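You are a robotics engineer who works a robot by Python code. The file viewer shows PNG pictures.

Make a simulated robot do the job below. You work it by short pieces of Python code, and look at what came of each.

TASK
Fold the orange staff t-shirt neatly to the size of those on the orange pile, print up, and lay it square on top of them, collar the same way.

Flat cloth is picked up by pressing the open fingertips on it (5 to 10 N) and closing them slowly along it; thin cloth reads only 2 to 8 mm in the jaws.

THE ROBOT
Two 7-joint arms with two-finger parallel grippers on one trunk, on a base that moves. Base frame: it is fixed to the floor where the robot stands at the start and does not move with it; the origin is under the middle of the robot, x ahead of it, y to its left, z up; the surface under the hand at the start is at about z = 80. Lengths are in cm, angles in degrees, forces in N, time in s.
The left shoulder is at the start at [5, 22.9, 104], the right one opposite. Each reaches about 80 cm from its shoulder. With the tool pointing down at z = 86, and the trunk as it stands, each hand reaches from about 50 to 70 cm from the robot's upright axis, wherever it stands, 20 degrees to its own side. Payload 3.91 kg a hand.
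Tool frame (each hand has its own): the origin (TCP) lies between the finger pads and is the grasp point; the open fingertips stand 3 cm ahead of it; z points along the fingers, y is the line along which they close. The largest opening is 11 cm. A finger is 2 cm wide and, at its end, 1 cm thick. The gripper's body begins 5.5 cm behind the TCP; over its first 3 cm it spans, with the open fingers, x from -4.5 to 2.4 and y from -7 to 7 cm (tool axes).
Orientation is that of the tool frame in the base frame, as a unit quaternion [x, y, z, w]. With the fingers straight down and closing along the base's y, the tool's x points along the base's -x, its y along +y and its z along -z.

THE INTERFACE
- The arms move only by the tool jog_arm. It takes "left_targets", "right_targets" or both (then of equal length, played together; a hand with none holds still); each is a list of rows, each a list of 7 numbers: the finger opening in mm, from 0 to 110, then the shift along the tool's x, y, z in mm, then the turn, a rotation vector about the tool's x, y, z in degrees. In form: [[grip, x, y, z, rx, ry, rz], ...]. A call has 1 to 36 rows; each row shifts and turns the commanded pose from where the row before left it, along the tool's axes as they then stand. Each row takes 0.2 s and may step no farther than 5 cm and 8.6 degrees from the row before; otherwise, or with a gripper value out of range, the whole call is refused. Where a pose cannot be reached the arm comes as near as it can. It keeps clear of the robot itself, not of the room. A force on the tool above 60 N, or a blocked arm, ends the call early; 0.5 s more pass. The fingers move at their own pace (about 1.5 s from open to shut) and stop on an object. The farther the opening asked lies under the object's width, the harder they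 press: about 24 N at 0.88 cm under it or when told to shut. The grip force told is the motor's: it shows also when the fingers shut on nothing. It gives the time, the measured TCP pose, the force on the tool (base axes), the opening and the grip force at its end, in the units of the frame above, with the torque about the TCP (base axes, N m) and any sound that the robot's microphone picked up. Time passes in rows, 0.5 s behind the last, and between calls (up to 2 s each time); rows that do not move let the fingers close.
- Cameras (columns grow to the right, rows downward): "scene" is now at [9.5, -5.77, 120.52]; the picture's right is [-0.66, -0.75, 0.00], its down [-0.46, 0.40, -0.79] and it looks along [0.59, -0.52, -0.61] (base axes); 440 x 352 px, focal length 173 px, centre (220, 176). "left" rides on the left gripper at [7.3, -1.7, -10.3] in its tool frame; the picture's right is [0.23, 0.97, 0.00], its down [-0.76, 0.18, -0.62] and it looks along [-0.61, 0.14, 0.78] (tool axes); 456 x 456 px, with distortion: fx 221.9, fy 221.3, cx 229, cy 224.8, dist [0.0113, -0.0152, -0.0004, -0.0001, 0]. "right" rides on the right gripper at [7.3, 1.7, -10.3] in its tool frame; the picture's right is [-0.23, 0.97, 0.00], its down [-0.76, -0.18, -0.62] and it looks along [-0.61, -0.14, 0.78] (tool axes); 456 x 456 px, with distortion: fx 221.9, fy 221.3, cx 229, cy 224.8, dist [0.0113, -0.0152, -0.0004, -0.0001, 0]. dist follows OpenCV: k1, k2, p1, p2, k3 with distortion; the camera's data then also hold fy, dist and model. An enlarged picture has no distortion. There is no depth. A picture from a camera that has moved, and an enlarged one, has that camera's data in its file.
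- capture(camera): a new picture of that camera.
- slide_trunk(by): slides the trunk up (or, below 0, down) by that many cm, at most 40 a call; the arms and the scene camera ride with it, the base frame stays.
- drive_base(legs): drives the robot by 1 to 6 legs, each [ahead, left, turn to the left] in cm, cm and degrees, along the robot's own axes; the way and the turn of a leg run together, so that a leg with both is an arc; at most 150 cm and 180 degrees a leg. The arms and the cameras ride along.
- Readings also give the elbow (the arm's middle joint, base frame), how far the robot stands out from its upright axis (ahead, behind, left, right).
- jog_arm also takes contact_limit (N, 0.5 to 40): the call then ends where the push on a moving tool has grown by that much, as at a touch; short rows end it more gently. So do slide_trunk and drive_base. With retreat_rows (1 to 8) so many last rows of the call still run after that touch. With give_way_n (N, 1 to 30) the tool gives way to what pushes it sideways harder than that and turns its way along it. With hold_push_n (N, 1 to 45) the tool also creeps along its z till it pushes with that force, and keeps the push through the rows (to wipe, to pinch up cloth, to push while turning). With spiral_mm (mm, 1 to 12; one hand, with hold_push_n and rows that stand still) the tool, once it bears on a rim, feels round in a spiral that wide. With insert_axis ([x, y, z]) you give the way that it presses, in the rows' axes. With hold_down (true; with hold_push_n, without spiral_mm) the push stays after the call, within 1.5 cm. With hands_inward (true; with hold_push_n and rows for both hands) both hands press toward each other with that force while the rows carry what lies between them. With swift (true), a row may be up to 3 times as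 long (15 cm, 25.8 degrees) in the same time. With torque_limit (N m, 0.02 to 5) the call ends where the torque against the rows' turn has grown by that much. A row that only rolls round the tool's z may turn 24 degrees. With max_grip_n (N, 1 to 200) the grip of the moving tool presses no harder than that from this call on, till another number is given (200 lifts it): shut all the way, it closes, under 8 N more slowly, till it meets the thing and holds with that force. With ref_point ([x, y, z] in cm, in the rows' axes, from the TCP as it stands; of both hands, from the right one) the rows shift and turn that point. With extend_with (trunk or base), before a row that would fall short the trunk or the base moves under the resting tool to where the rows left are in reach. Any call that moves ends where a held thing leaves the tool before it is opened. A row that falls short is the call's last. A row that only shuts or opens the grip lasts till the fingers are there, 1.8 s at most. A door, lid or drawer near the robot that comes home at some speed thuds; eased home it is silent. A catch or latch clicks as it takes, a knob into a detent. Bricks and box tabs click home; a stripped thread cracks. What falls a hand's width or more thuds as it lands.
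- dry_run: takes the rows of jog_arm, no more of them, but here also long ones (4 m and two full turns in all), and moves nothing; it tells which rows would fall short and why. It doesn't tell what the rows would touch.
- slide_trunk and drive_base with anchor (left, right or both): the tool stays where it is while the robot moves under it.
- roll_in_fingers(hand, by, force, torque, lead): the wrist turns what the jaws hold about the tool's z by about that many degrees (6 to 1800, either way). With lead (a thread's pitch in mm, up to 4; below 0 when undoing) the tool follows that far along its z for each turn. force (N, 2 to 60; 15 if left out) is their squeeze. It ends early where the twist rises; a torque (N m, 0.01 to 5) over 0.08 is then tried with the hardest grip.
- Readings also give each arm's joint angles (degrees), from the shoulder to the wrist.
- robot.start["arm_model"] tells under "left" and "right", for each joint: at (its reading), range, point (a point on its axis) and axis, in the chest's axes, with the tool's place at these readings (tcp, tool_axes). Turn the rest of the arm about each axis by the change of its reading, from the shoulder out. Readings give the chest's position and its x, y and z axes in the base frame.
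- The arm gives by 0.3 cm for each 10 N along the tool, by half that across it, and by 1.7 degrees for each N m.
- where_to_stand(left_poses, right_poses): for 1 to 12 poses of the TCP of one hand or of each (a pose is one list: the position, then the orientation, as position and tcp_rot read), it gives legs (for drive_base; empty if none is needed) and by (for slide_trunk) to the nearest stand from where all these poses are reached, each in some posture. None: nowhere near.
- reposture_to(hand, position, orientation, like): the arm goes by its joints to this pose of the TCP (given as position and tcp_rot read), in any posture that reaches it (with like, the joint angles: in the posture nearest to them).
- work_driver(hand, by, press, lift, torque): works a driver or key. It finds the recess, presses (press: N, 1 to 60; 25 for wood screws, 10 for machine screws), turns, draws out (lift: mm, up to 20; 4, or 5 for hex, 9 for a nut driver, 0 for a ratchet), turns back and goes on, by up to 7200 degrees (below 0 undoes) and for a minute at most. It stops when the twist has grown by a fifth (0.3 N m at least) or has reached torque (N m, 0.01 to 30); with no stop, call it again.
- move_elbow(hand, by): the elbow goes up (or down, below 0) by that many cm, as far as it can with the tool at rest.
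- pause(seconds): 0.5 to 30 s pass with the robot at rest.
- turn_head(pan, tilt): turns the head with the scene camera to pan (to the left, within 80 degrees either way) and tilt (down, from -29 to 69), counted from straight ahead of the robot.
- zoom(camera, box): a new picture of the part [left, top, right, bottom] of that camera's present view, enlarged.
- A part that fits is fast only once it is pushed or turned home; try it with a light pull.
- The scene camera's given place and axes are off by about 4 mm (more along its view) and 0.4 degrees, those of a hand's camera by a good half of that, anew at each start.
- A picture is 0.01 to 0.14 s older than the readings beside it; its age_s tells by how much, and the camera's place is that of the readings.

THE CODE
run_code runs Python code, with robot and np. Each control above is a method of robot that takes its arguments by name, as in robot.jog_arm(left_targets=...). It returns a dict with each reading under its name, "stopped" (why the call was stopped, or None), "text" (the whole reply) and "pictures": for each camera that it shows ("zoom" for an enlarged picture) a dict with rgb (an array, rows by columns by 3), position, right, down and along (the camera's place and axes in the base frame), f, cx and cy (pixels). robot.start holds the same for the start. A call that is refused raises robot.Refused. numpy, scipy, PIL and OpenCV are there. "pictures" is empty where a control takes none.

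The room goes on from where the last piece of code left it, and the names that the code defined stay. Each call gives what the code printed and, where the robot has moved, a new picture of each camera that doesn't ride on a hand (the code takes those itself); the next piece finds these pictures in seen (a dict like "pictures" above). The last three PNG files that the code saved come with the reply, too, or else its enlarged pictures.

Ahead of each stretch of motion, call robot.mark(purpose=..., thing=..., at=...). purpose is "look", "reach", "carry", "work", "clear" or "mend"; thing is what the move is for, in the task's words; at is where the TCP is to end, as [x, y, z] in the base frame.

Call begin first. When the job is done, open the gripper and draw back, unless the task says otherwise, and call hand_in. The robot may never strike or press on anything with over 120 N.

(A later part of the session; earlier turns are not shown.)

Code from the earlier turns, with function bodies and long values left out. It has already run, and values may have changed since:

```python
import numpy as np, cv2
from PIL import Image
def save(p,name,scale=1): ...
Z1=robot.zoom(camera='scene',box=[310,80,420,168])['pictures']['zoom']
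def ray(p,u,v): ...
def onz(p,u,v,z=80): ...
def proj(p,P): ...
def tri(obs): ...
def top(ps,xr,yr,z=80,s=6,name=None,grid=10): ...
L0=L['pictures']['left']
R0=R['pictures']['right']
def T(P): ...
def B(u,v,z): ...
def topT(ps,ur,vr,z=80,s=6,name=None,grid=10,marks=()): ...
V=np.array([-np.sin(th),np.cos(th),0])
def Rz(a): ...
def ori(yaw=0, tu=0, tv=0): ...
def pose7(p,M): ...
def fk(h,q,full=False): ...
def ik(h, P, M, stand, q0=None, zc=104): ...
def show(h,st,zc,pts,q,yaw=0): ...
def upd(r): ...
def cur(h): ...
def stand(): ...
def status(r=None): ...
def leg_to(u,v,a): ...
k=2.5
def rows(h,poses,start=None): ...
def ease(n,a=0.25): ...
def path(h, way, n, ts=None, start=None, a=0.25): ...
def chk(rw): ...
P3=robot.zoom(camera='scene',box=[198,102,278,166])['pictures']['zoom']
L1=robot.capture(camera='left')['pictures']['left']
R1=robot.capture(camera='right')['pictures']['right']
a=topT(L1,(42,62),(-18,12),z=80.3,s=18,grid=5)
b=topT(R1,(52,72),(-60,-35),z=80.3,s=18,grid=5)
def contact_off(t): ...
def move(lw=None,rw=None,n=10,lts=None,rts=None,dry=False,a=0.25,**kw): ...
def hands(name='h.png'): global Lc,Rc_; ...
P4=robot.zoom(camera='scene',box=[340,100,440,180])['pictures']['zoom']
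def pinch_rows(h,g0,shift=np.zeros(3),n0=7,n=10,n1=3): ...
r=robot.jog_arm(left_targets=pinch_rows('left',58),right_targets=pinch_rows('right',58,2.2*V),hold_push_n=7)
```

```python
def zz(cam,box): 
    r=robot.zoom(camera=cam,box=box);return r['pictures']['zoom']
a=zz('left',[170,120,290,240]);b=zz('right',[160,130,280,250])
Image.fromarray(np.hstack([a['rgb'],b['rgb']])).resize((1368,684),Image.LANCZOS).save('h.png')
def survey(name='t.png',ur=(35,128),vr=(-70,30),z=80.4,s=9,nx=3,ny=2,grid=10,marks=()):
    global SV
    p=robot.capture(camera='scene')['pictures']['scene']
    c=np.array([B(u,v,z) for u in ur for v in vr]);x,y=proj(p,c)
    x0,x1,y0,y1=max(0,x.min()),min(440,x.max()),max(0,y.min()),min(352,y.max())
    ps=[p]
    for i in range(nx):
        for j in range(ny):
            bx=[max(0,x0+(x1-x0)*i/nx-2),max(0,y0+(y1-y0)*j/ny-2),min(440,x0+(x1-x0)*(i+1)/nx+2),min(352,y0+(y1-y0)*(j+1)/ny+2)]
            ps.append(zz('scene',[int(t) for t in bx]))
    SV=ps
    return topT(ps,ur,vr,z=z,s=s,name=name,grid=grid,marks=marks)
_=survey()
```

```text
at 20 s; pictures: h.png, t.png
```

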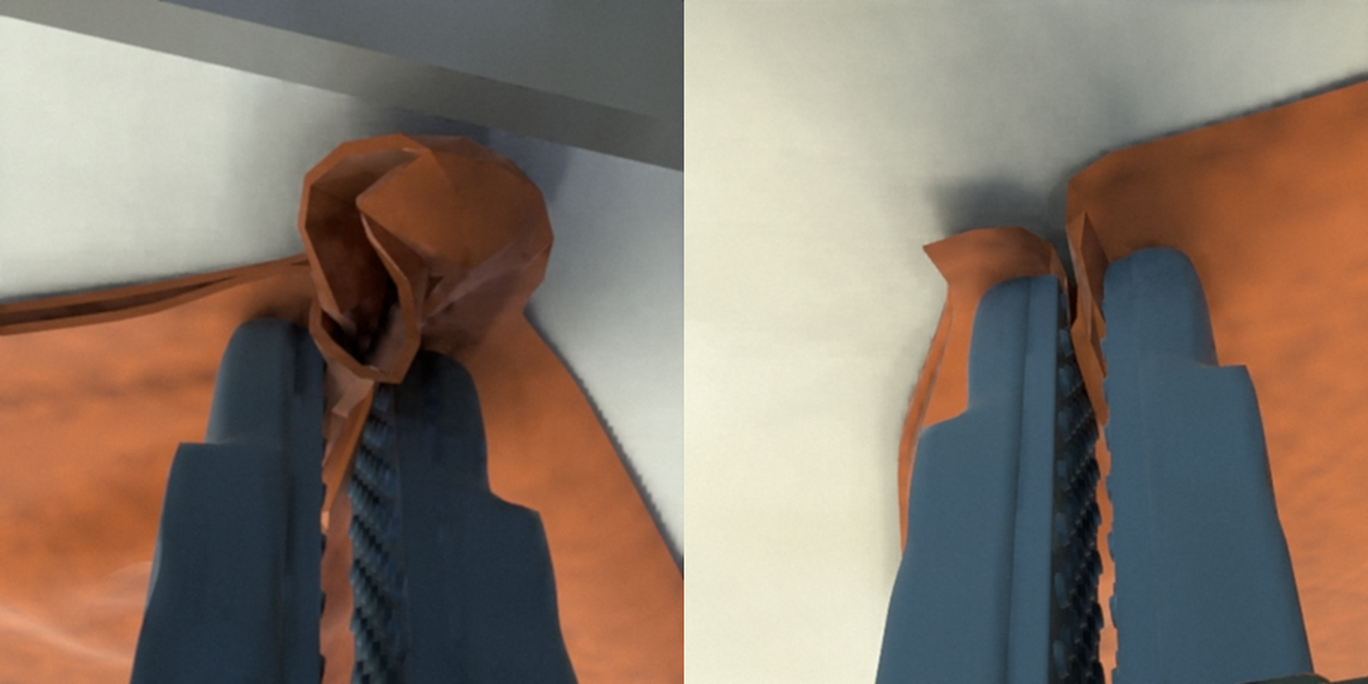

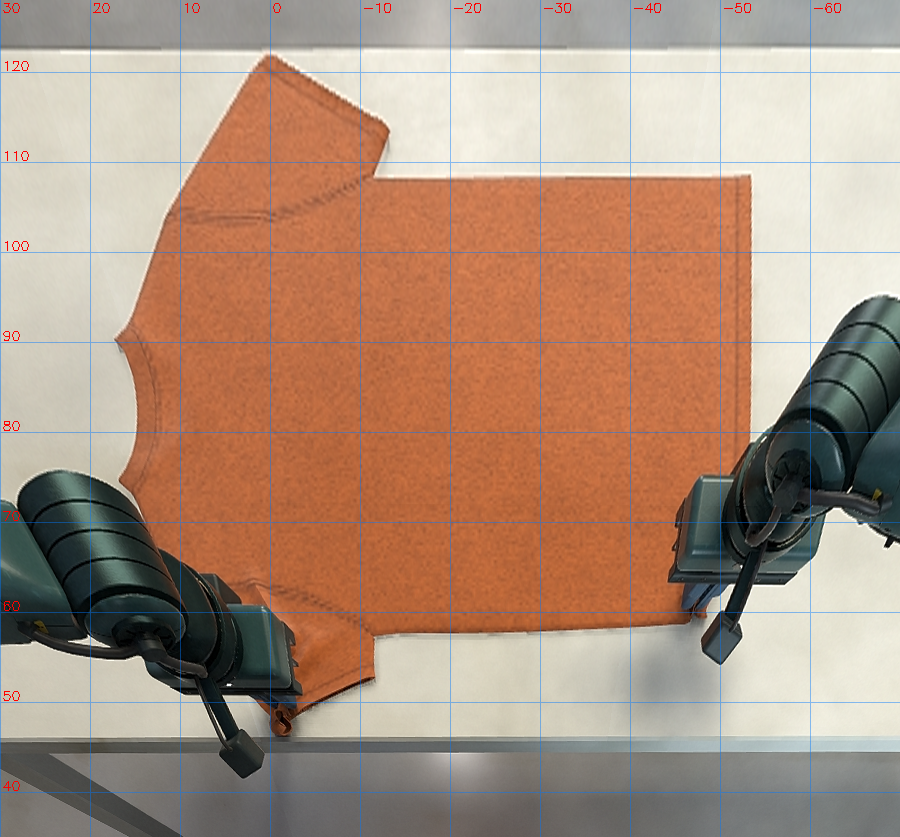

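```python
def tp(g,u,v,z,M):  # waypoint given by the fingertips' place
    return (g,B(u,v,z)-3*M[:,2],M)
def tip(h):
    P,M=cur(h);return T(P+3*M[:,2])
print(tip('left'),tip('right'))
robot.mark(purpose='work',thing='orange t-shirt: draw it nearer',at=B(31,-1.5,85.5).tolist())
lw=[tp(0,48.5,-1.5,82.2,ori(0,20)),tp(0,31.0,-1.5,82.8,ori(0,0))]
rw=[tp(0,59.2,-47.0,81.8,ori(0,24)),tp(0,41.7,-47.0,82.2,ori(0,12))]
r=move(lw,rw,n=20)
if r: hands();_=survey(ur=(25,118))
```

```text
[50.27263004 -1.496709   80.83178538] [ 61.0437972  -47.01388772  80.39705431]
{'left_targets': (np.float64(12.8), np.float64(1.4)), 'right_targets': (np.float64(13.0), np.float64(0.8))}
stopped: None t 24.0
stand [  2.3 -26.   -0.5] chest z 112.06
left uvz [31.04 -1.51 85.48] lean u,v [-0.2  0.1] gap 0.61 gf 2.6 F [0.1, -0.5, -0.1] q [ 100   68 -120  139 -103   74 -108]
right uvz [ 41.1  -47.04  84.75] lean u,v [11.6  0. ] gap 0.38 gf 23.4 F [0.1, 0.3, 0.1] q [  76   57  -92  125 -115   79 -110]
at 24 s; pictures: scene, h.png, t.png
```

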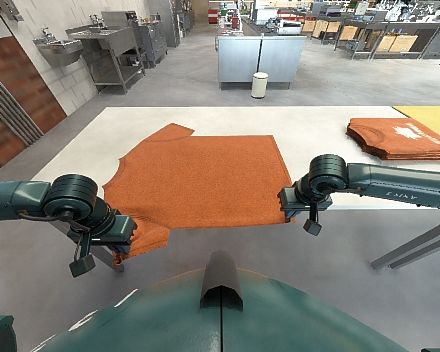

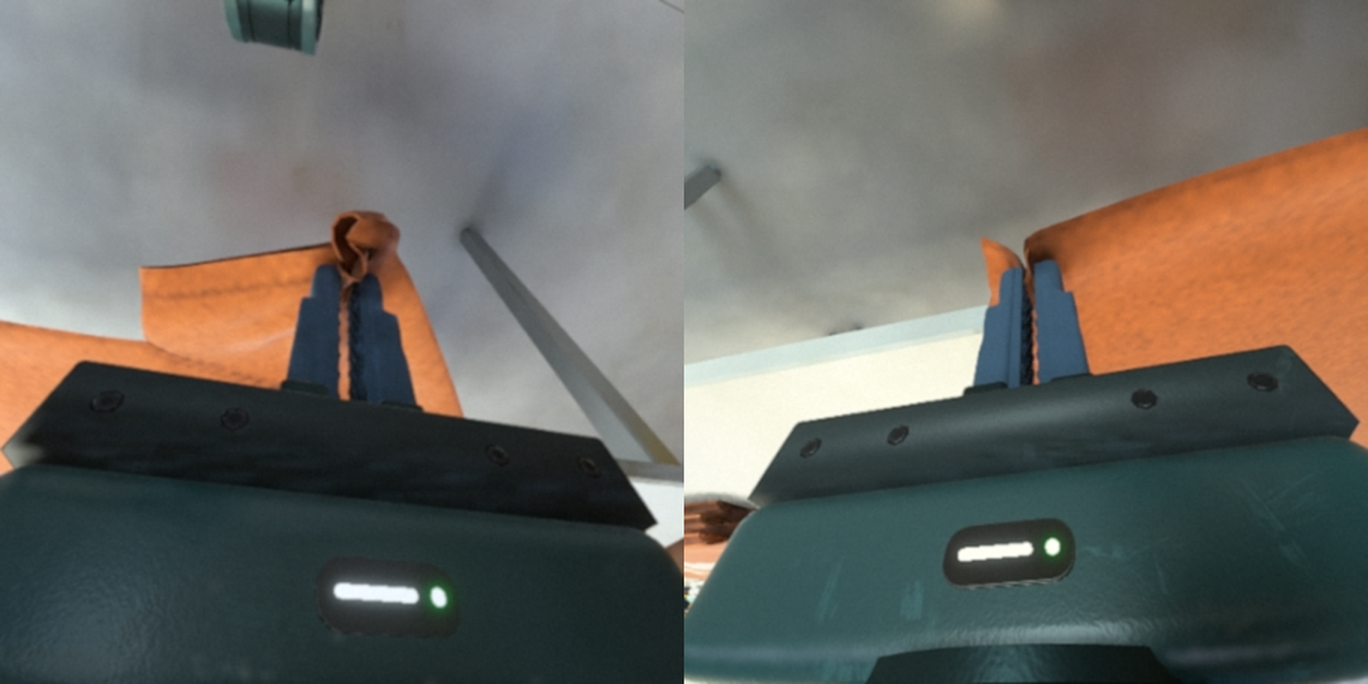

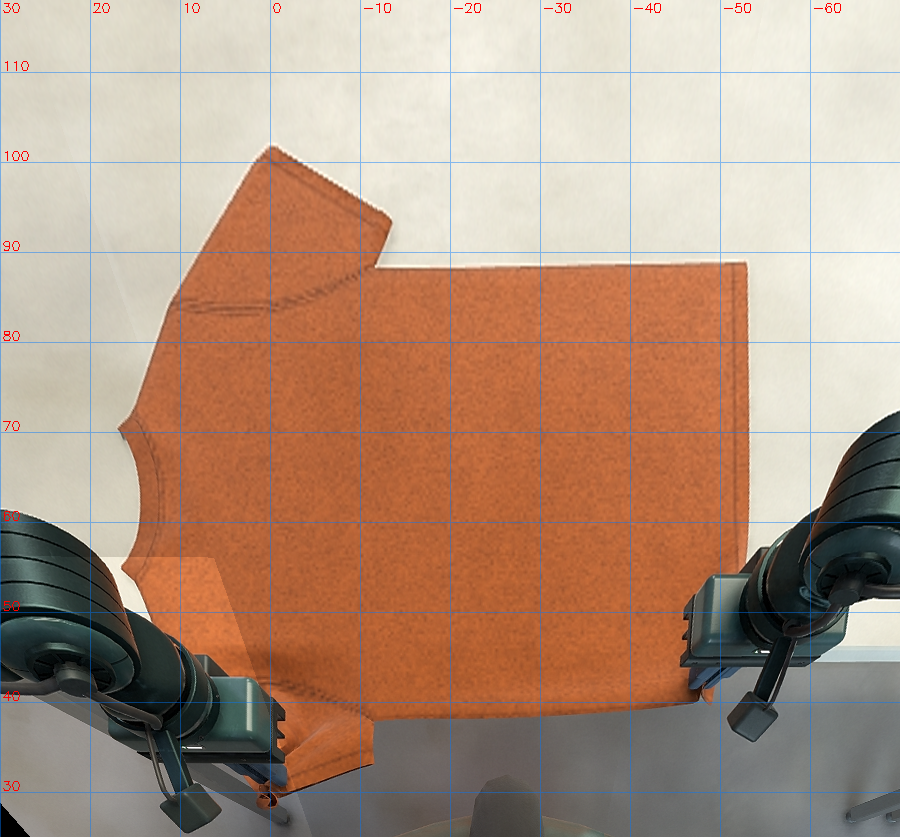

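```python
robot.mark(purpose='work',thing='orange t-shirt: fold the near side in',at=B(68,-1.5,86).tolist())
lw=[tp(0,36.5,-1.5,92.3,ori(0,-3)),tp(0,44,-1.5,97.2,ori(0,-7)),tp(0,52,-1.5,97.8,ori(0,-12))]
rw=[tp(0,43.8,-47.0,86.0,ori(0,0)),tp(0,47.3,-47.0,88.4,ori(0,-12)),tp(0,50.8,-47.0,88.8,ori(0,-24))]
r=move(lw,rw,n=15,lts=[.4,.72,1],rts=[.4,.72,1])
if r:
    hands();a=zz('scene',[70,110,340,260]);save(a,'z1.png',2.5)
```

```text
{'left_targets': (np.float64(24.5), np.float64(1.5)), 'right_targets': (np.float64(13.0), np.float64(3.5))}
stopped: None t 27.8
stand [  2.2 -26.   -0.5] chest z 111.99
left uvz [ 52.61  -1.51 100.66] lean u,v [-12.3   0.2] gap 0.58 gf 2.5 F [-0.2, 0.0, -0.1] q [ 109   39 -107   77  -68   98 -143]
right uvz [ 51.96 -46.93  91.54] lean u,v [-23.7  -0. ] gap 0.38 gf 24.2 F [0.2, 0.1, 0.2] q [  86   30  -89   67  -79  107 -142]
at 29 s; pictures: scene, h.png, z1.png
```

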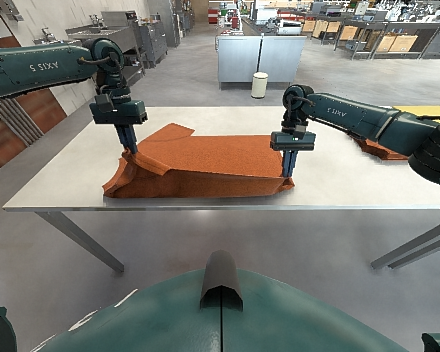

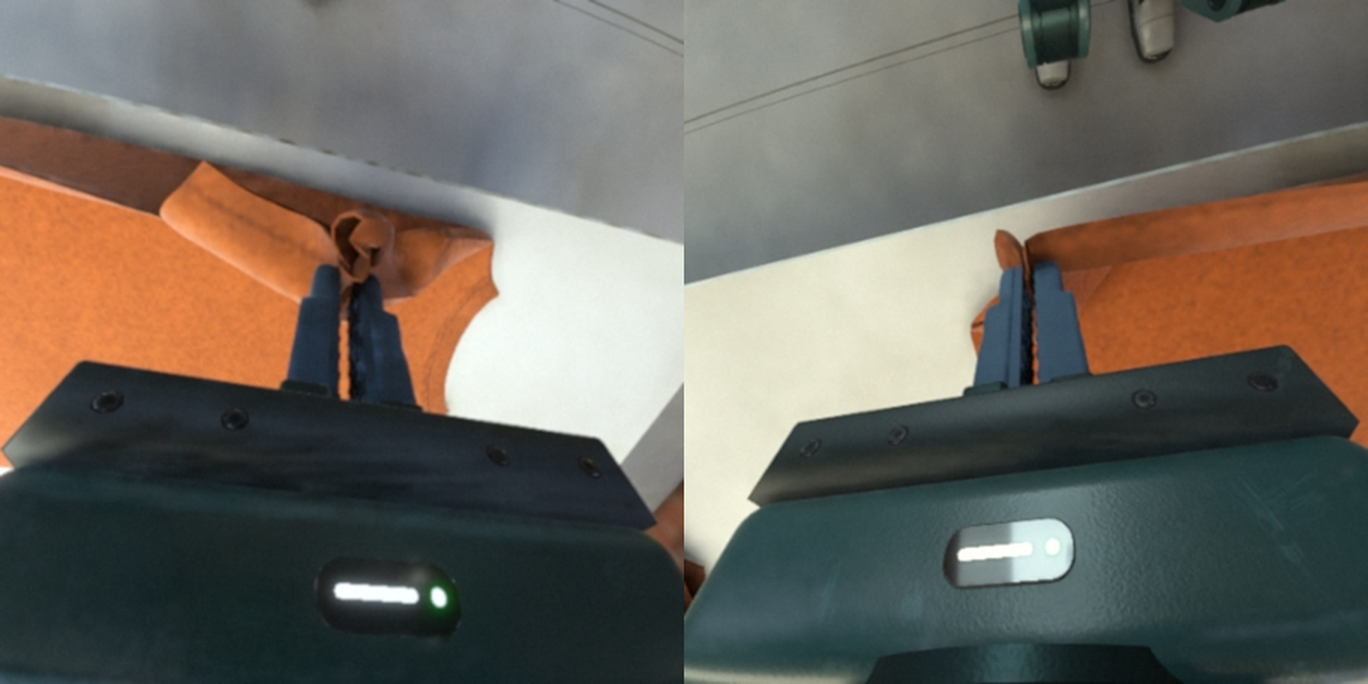

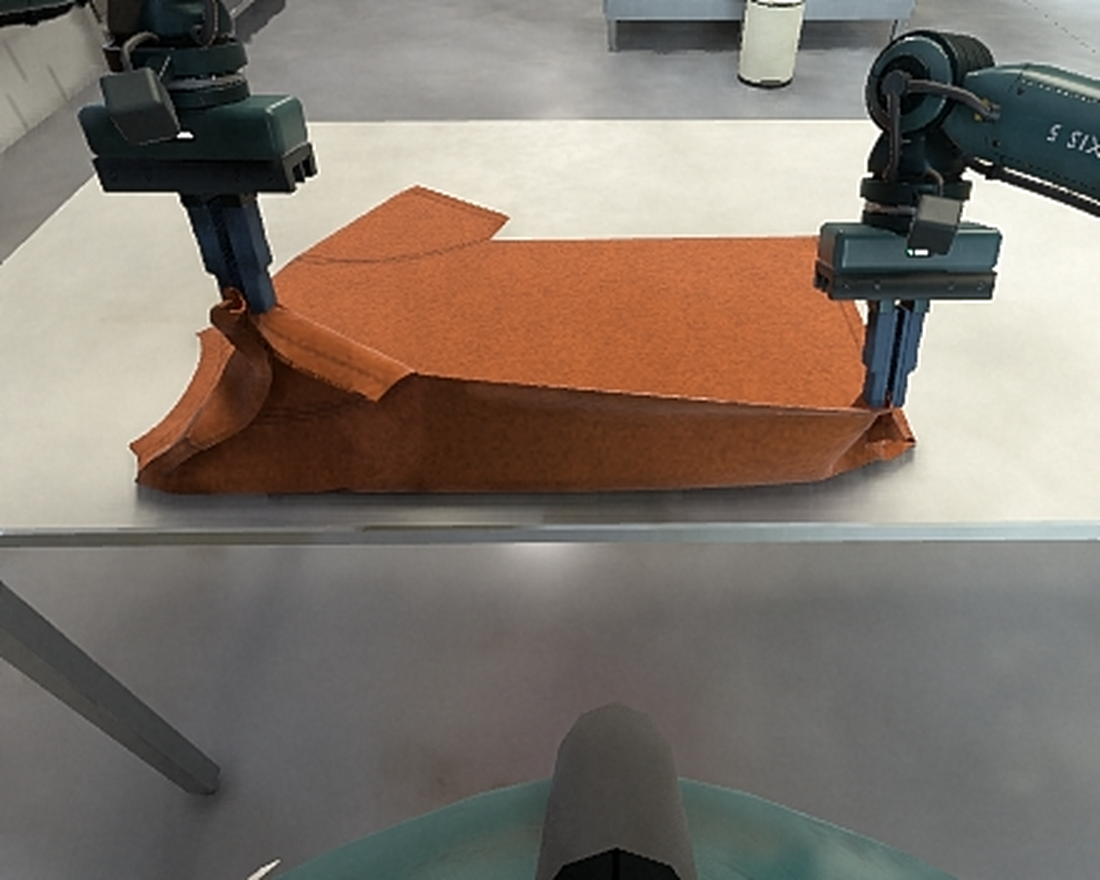

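```python
lg=leg_to(24.5,-26,0);print(lg)
r=robot.drive_base(legs=[lg],anchor='both');status(r);print(r['text'][:300])
hands();_=survey(ur=(40,108))
```

```text
[22.251431748745603, 0.13400161157122234, 0.5]
stopped: None t 33.5
stand [ 23.4 -25.4   0.3] chest z 112.03
left uvz [ 51.98  -1.43 100.69] lean u,v [-12.2  -0.1] gap 0.61 gf 3.0 F [-0.2, -0.1, -0.3] q [ 120   66 -107  132  -63   95 -115]
right uvz [ 51.39 -46.84  91.56] lean u,v [-24.    0.1] gap 0.38 gf 24.0 F [0.3, 0.1, 0.2] q [  82   58  -88  127  -74   98 -110]
time: 33.5
left_position: [46.98, -22.28, 100.69]
left_tcp_rot: [0.202, 0.974, 0.021, -0.104]
left_contact_force: [-0.2, -0.1, -0.3]
left_torque: [-0.03, 0.0, 0.0]
left_finger_gap: 0.61
left_grip_force: 3.0
left_joint angles: [119.9, 66.0, -107.0, 131.8, -63.1, 95.3, -115.2]
left_elbow: [47.6, 5.98,
at 34 s; pictures: scene, h.png, t.png
```

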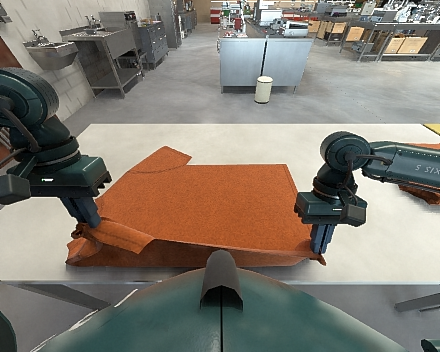

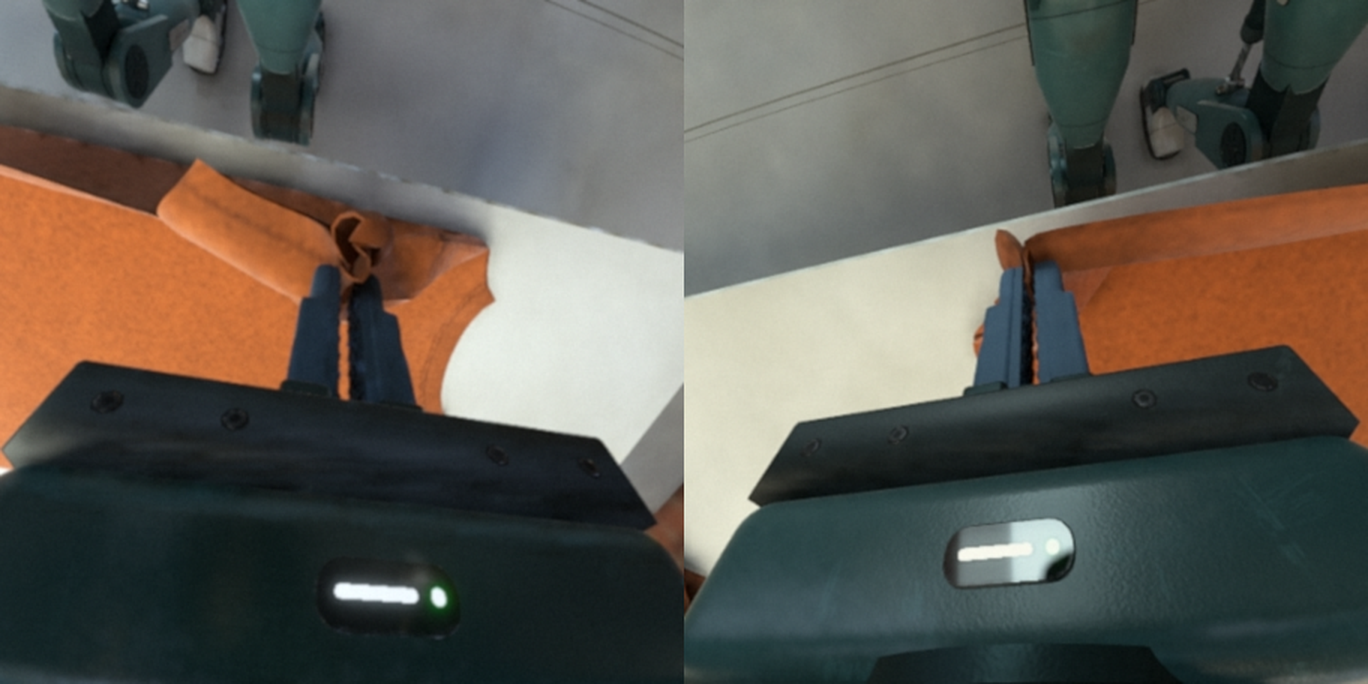

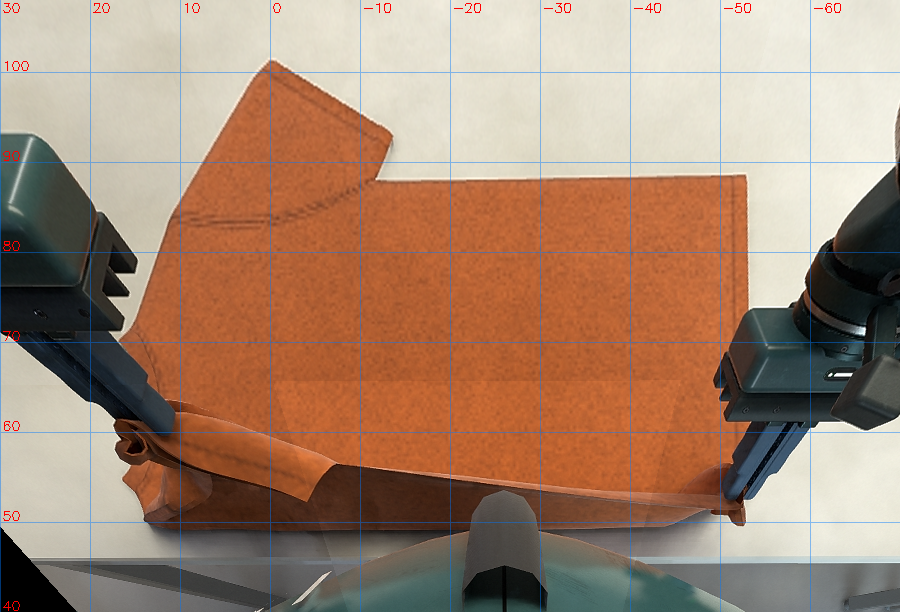

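```python
for tl,tr in ((-45,-55),(-50,-62),(-56,-70)):
    lw=[tp(0,60.5,-1.4,93.5,ori(0,tl*0.7)),tp(0,66,-1.4,85,ori(0,tl))]
    rw=[tp(0,54.5,-46.9,87,ori(0,tr*0.75)),tp(0,57,-46.9,83.8,ori(0,tr))]
    print(tl,tr);move(lw,rw,n=14,lts=[.52,1],rts=[.52,1],dry=True)
```

```text
-45 -55
{'left_targets': (np.float64(20.5), np.float64(3.2)), 'right_targets': (np.float64(9.7), np.float64(2.9))}
DRY: every row is in reach
-50 -62
{'left_targets': (np.float64(20.6), np.float64(3.8)), 'right_targets': (np.float64(10.2), np.float64(3.8))}
DRY: every row is in reach
-56 -70
{'left_targets': (np.float64(20.8), np.float64(4.5)), 'right_targets': (np.float64(10.8), np.float64(4.8))}
DRY: every row is in reach
at 34 s; pictures: scene
```

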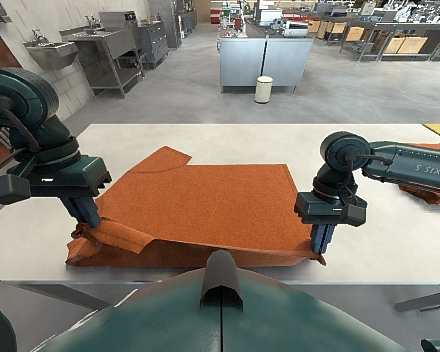

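```python
tl,tr=-55,-60
lw=[tp(0,60.5,-1.4,93.5,ori(0,tl*0.7)),tp(0,66,-1.4,85,ori(0,tl))]
rw=[tp(0,54.5,-46.9,87,ori(0,tr*0.75)),tp(0,56.8,-46.9,83.8,ori(0,tr))]
r=move(lw,rw,n=14,lts=[.52,1],rts=[.52,1])
if r:
    hands();_=survey(ur=(40,108),z=81);a=zz('scene',[50,130,360,290]);save(a,'z1.png',2.5)
```

```text
{'left_targets': (np.float64(20.8), np.float64(4.4)), 'right_targets': (np.float64(10.2), np.float64(3.5))}
stopped: None t 37.0
stand [ 23.4 -25.4   0.3] chest z 112.05
left uvz [68.5  -1.37 86.68] lean u,v [-55.1  -0.2] gap 0.58 gf 2.6 F [-0.5, 0.4, 0.9] q [  89   20 -126   47  -45  115 -160]
right uvz [ 59.4  -46.9   85.31] lean u,v [-59.9   0.3] gap 0.38 gf 24.2 F [0.1, 0.3, 0.5] q [  82   34 -109   76  -51  111 -138]
at 37 s; pictures: scene, h.png, t.png, z1.png
```

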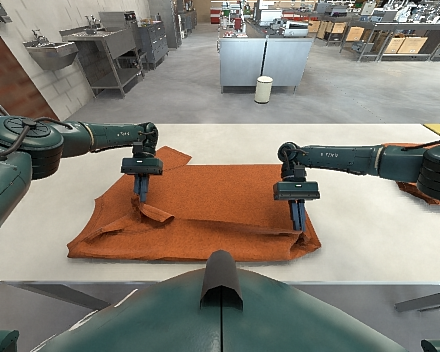

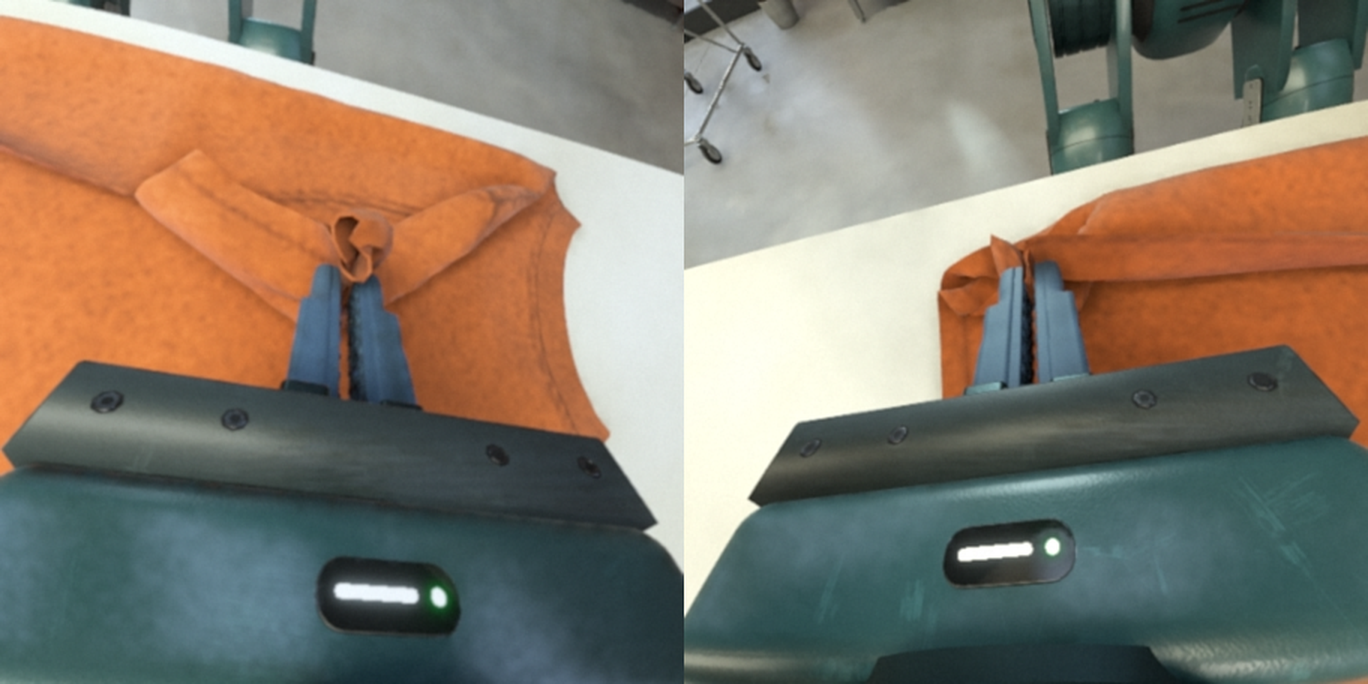

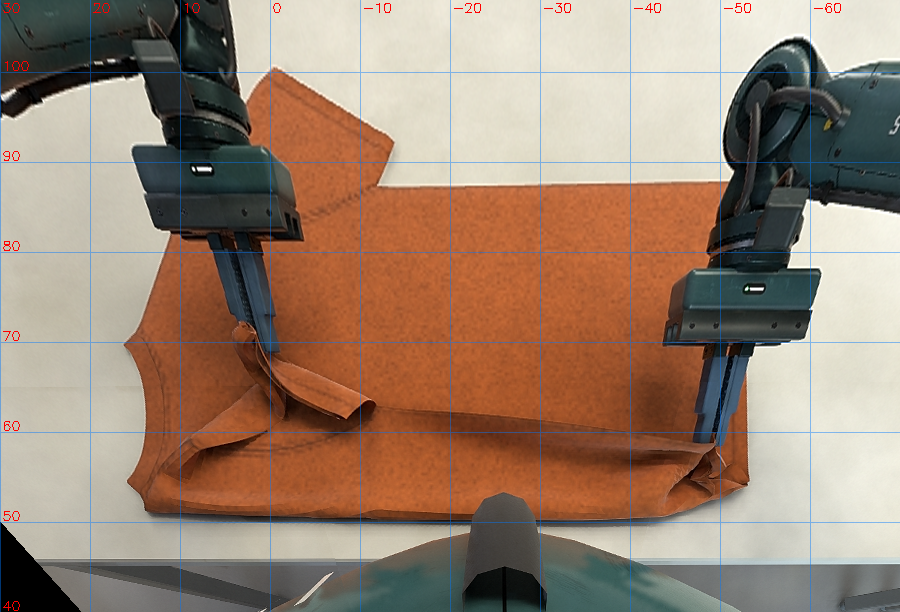

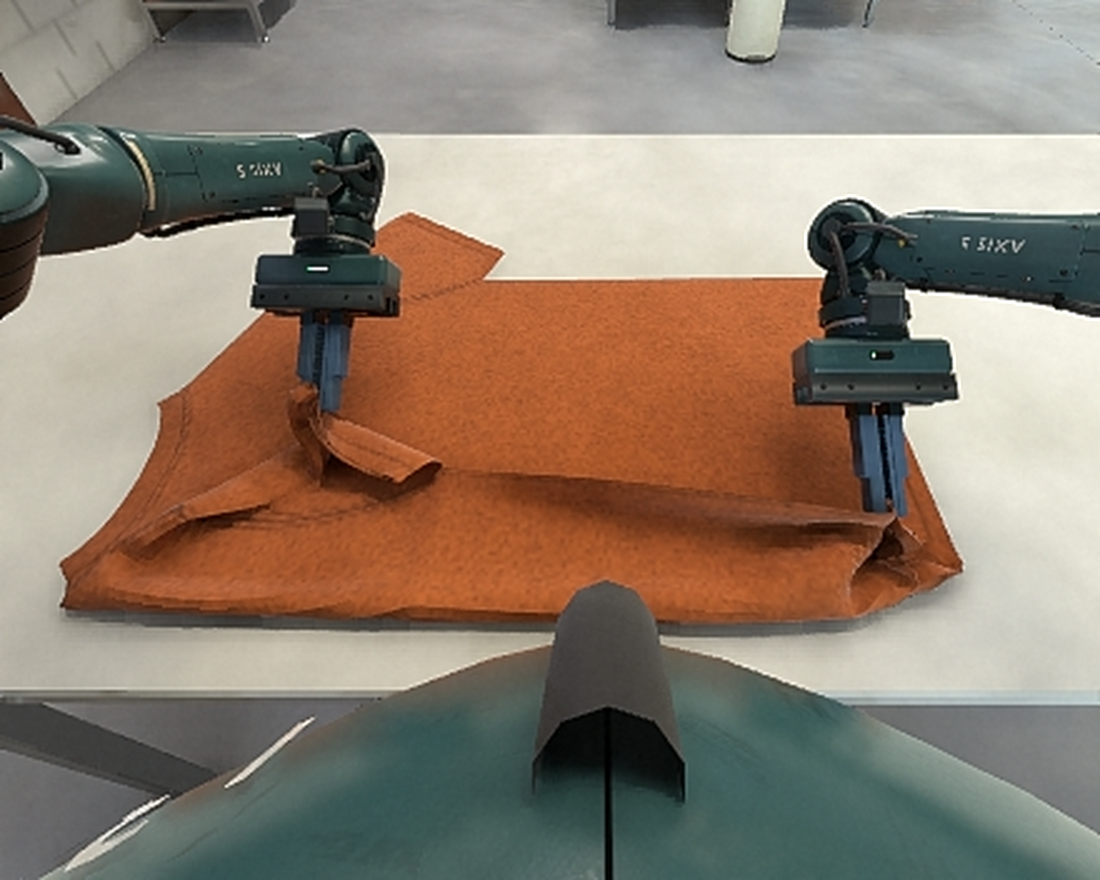

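```python
robot.mark(purpose='mend',thing='orange t-shirt: set the near fold to the pile\'s width',at=B(63.5,-1.4,86).tolist())
lw=[tp(0,61,-1.4,91.5,ori(0,-46)),tp(0,55,-1.4,94.0,ori(0,-42)),tp(0,58,-1.4,90,ori(0,-52)),tp(0,61,-1.4,84.6,ori(0,-62))]
rw=[tp(0,54,-46.9,86.3,ori(0,-58)),tp(0,51,-46.9,86.8,ori(0,-58)),tp(0,52.5,-46.9,85.5,ori(0,-62)),tp(0,54,-46.9,83.6,ori(0,-68))]
r=move(lw,rw,n=18,lts=[.27,.52,.75,1],rts=[.27,.52,.75,1])
if r:
    hands();_=survey(ur=(40,108),z=81);a=zz('scene',[50,130,360,290]);save(a,'z1.png',2.5)
```

```text
{'left_targets': (np.float64(23.3), np.float64(2.9)), 'right_targets': (np.float64(10.6), np.float64(1.6))}
stopped: None t 41.6
stand [ 23.4 -25.4   0.3] chest z 112.15
left uvz [63.64 -1.41 86.03] lean u,v [-61.8   0.4] gap 0.58 gf 3.1 F [-0.4, 0.5, 0.8] q [  90   26 -128   60  -42  113 -154]
right uvz [ 56.77 -46.9   84.74] lean u,v [-68.3  -0.8] gap 0.38 gf 23.7 F [0.3, -0.2, 0.3] q [  81   33 -115   77  -45  112 -138]
at 42 s; pictures: scene, h.png, t.png, z1.png
```

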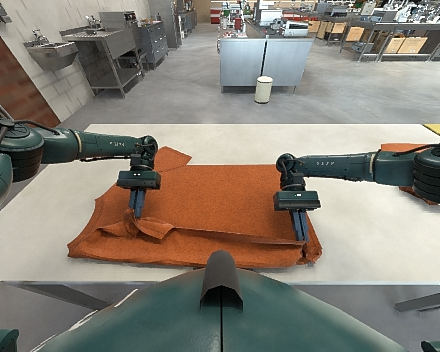

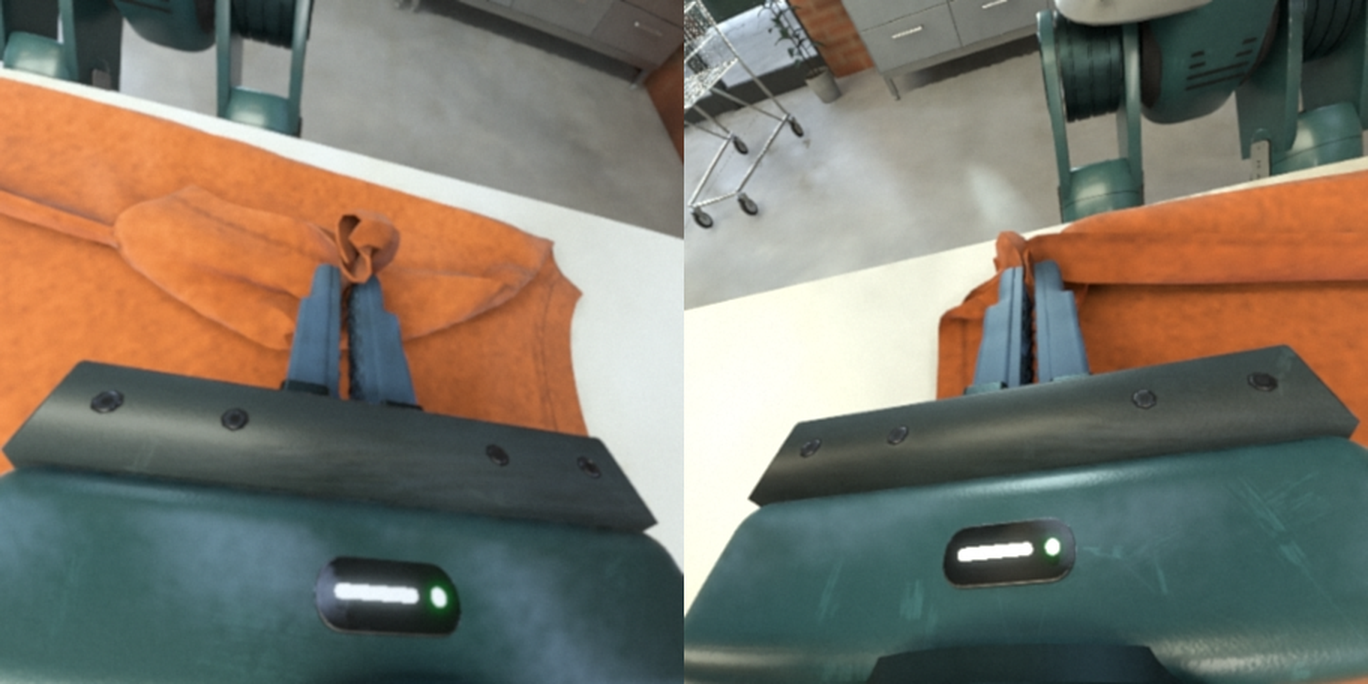

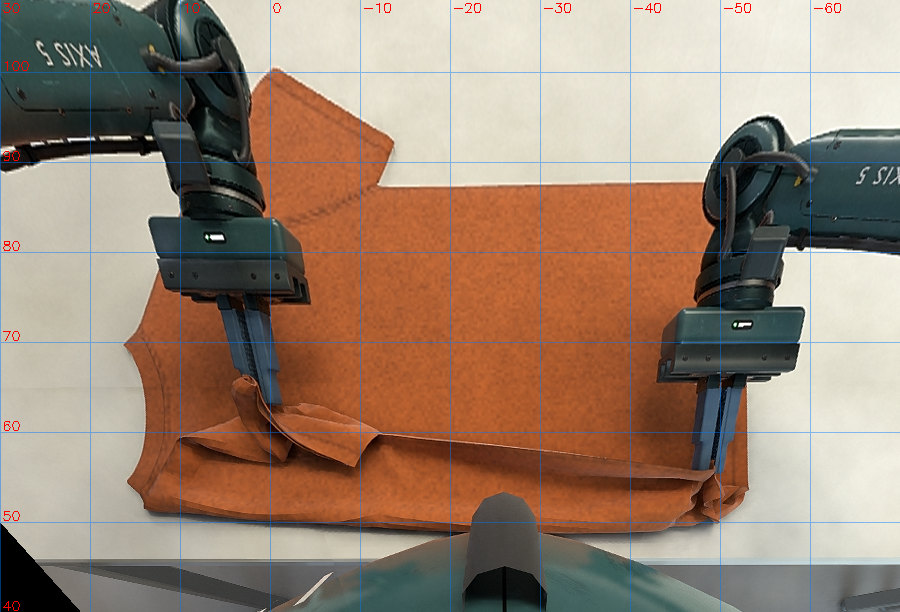

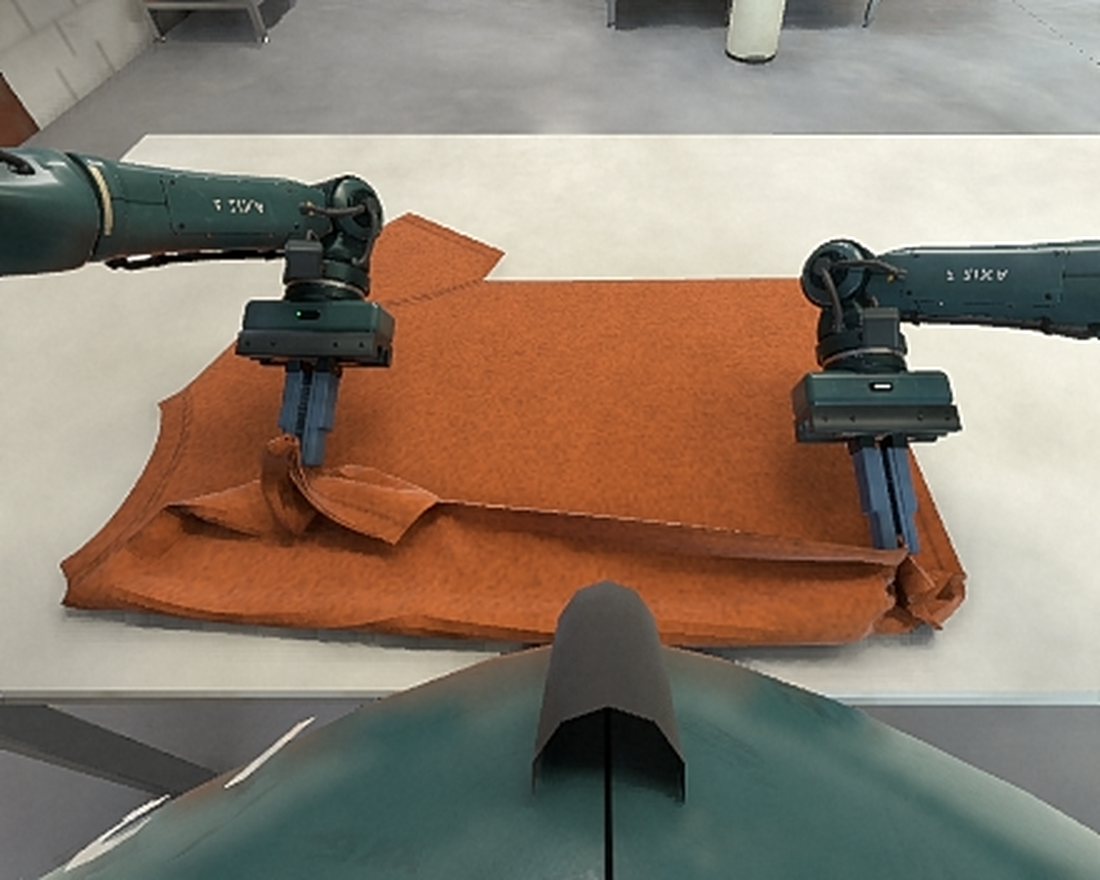

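```python
lw=[tp(0,59,-1.2,91.5,ori(0,-55)),tp(0,50,-1.0,97,ori(0,-46)),tp(0,38,-0.9,94,ori(0,-36))]
rw=[tp(0,53,-46.9,86.8,ori(0,-62)),tp(0,49,-46.9,88.8,ori(0,-52)),tp(0,44,-46.9,86.8,ori(0,-40))]
r=move(lw,rw,n=15,lts=[.25,.6,1],rts=[.25,.6,1])
if r:
    hands();_=survey(ur=(40,108),z=81);a=zz('scene',[20,130,360,320]);save(a,'z1.png',2.5)
```

```text
{'left_targets': (np.float64(28.7), np.float64(2.2)), 'right_targets': (np.float64(12.7), np.float64(2.4))}
stopped: None t 45.1
stand [ 23.4 -25.4   0.3] chest z 112.06
left uvz [39.88 -0.93 96.46] lean u,v [-36.2  -0.2] gap 0.61 gf 2.8 F [-0.3, -0.2, 0.0] q [ 122   71 -126  144  -54   93 -113]
right uvz [ 45.93 -46.85  89.02] lean u,v [-39.8   0.1] gap 0.38 gf 24.3 F [0.4, 0.2, 0.0] q [  95   56 -114  127  -62   88 -115]
at 46 s; pictures: scene, h.png, t.png, z1.png
```

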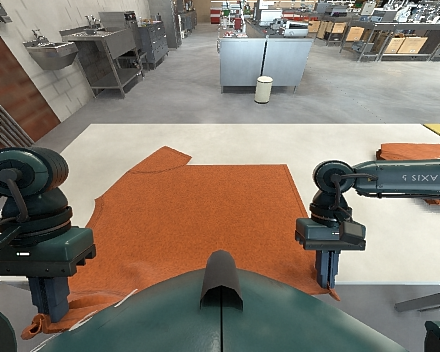

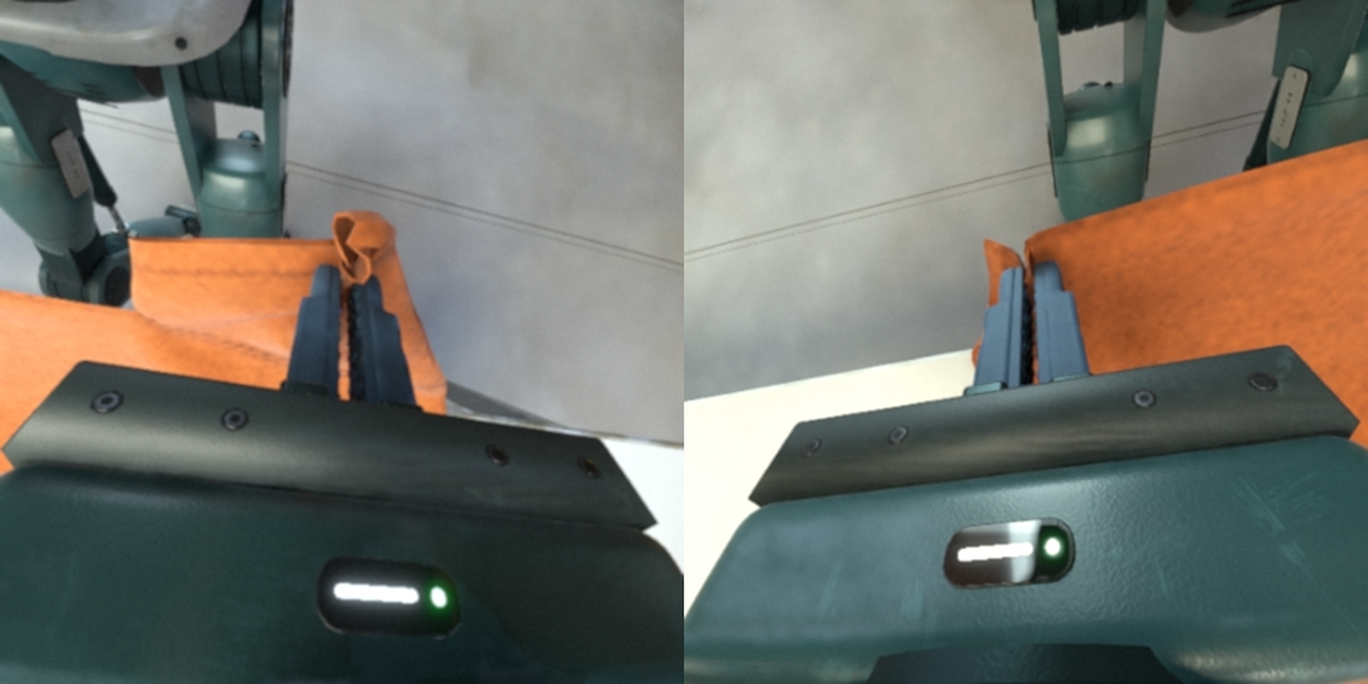

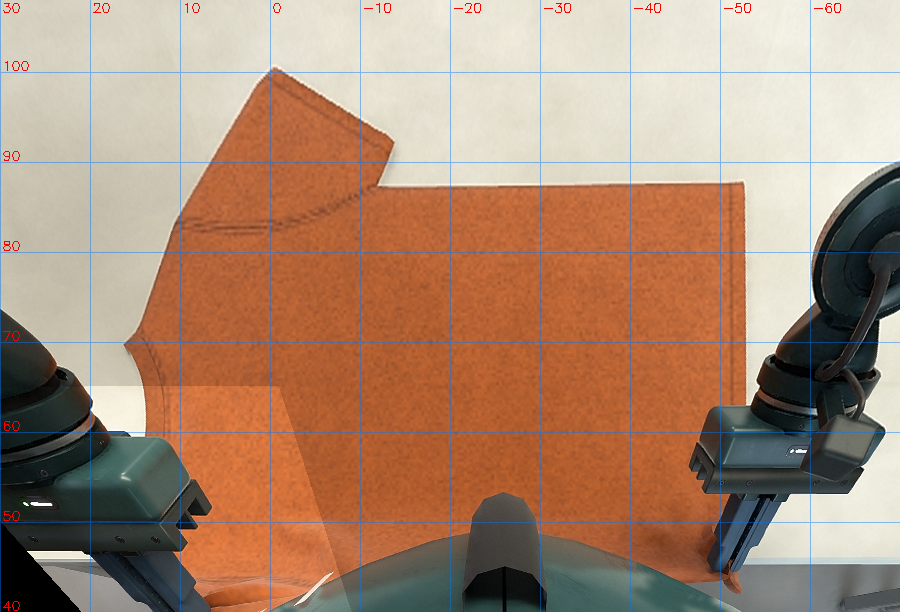

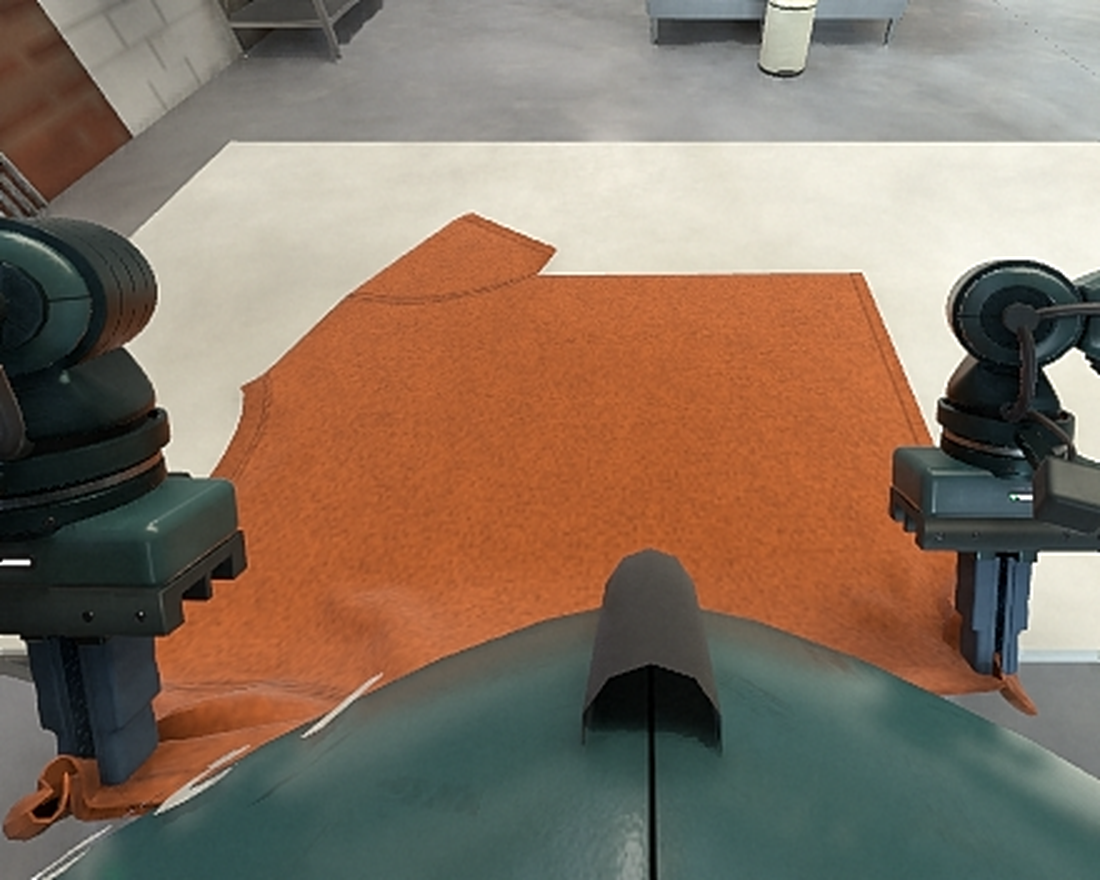

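```python
robot.mark(purpose='work',thing='orange t-shirt: fold the near side in',at=B(65,-0.9,88).tolist())
lw=[tp(0,44,-0.9,95.6,ori(0,-48)),tp(0,50,-0.9,95.8,ori(0,-56)),tp(0,57,-0.9,92.8,ori(0,-60)),tp(0,62.3,-0.9,87,ori(0,-62))]
rw=[tp(0,46.8,-46.9,87.7,ori(0,-54)),tp(0,49.8,-46.9,87.9,ori(0,-64)),tp(0,52.8,-46.9,86.8,ori(0,-70)),tp(0,55,-46.9,84.8,ori(0,-72))]
r=move(lw,rw,n=16,lts=[.25,.48,.74,1],rts=[.25,.48,.74,1])
if r:
    hands();_=survey(ur=(40,108),z=81);a=zz('scene',[50,130,360,290]);save(a,'z1.png',2.5)
```

```text
{'left_targets': (np.float64(24.0), np.float64(3.6)), 'right_targets': (np.float64(11.1), np.float64(4.3))}
stopped: None t 49.3
stand [ 23.4 -25.4   0.3] chest z 112.17
left uvz [64.83 -0.89 88.44] lean u,v [-61.9  -0.3] gap 0.61 gf 2.8 F [-0.6, 0.4, 0.7] q [  94   24 -133   58  -37  115 -157]
right uvz [ 57.84 -46.94  85.71] lean u,v [-72.2   1. ] gap 0.38 gf 23.5 F [0.1, 0.2, 0.4] q [  82   30 -119   72  -41  115 -141]
at 50 s; pictures: scene, h.png, t.png, z1.png
```

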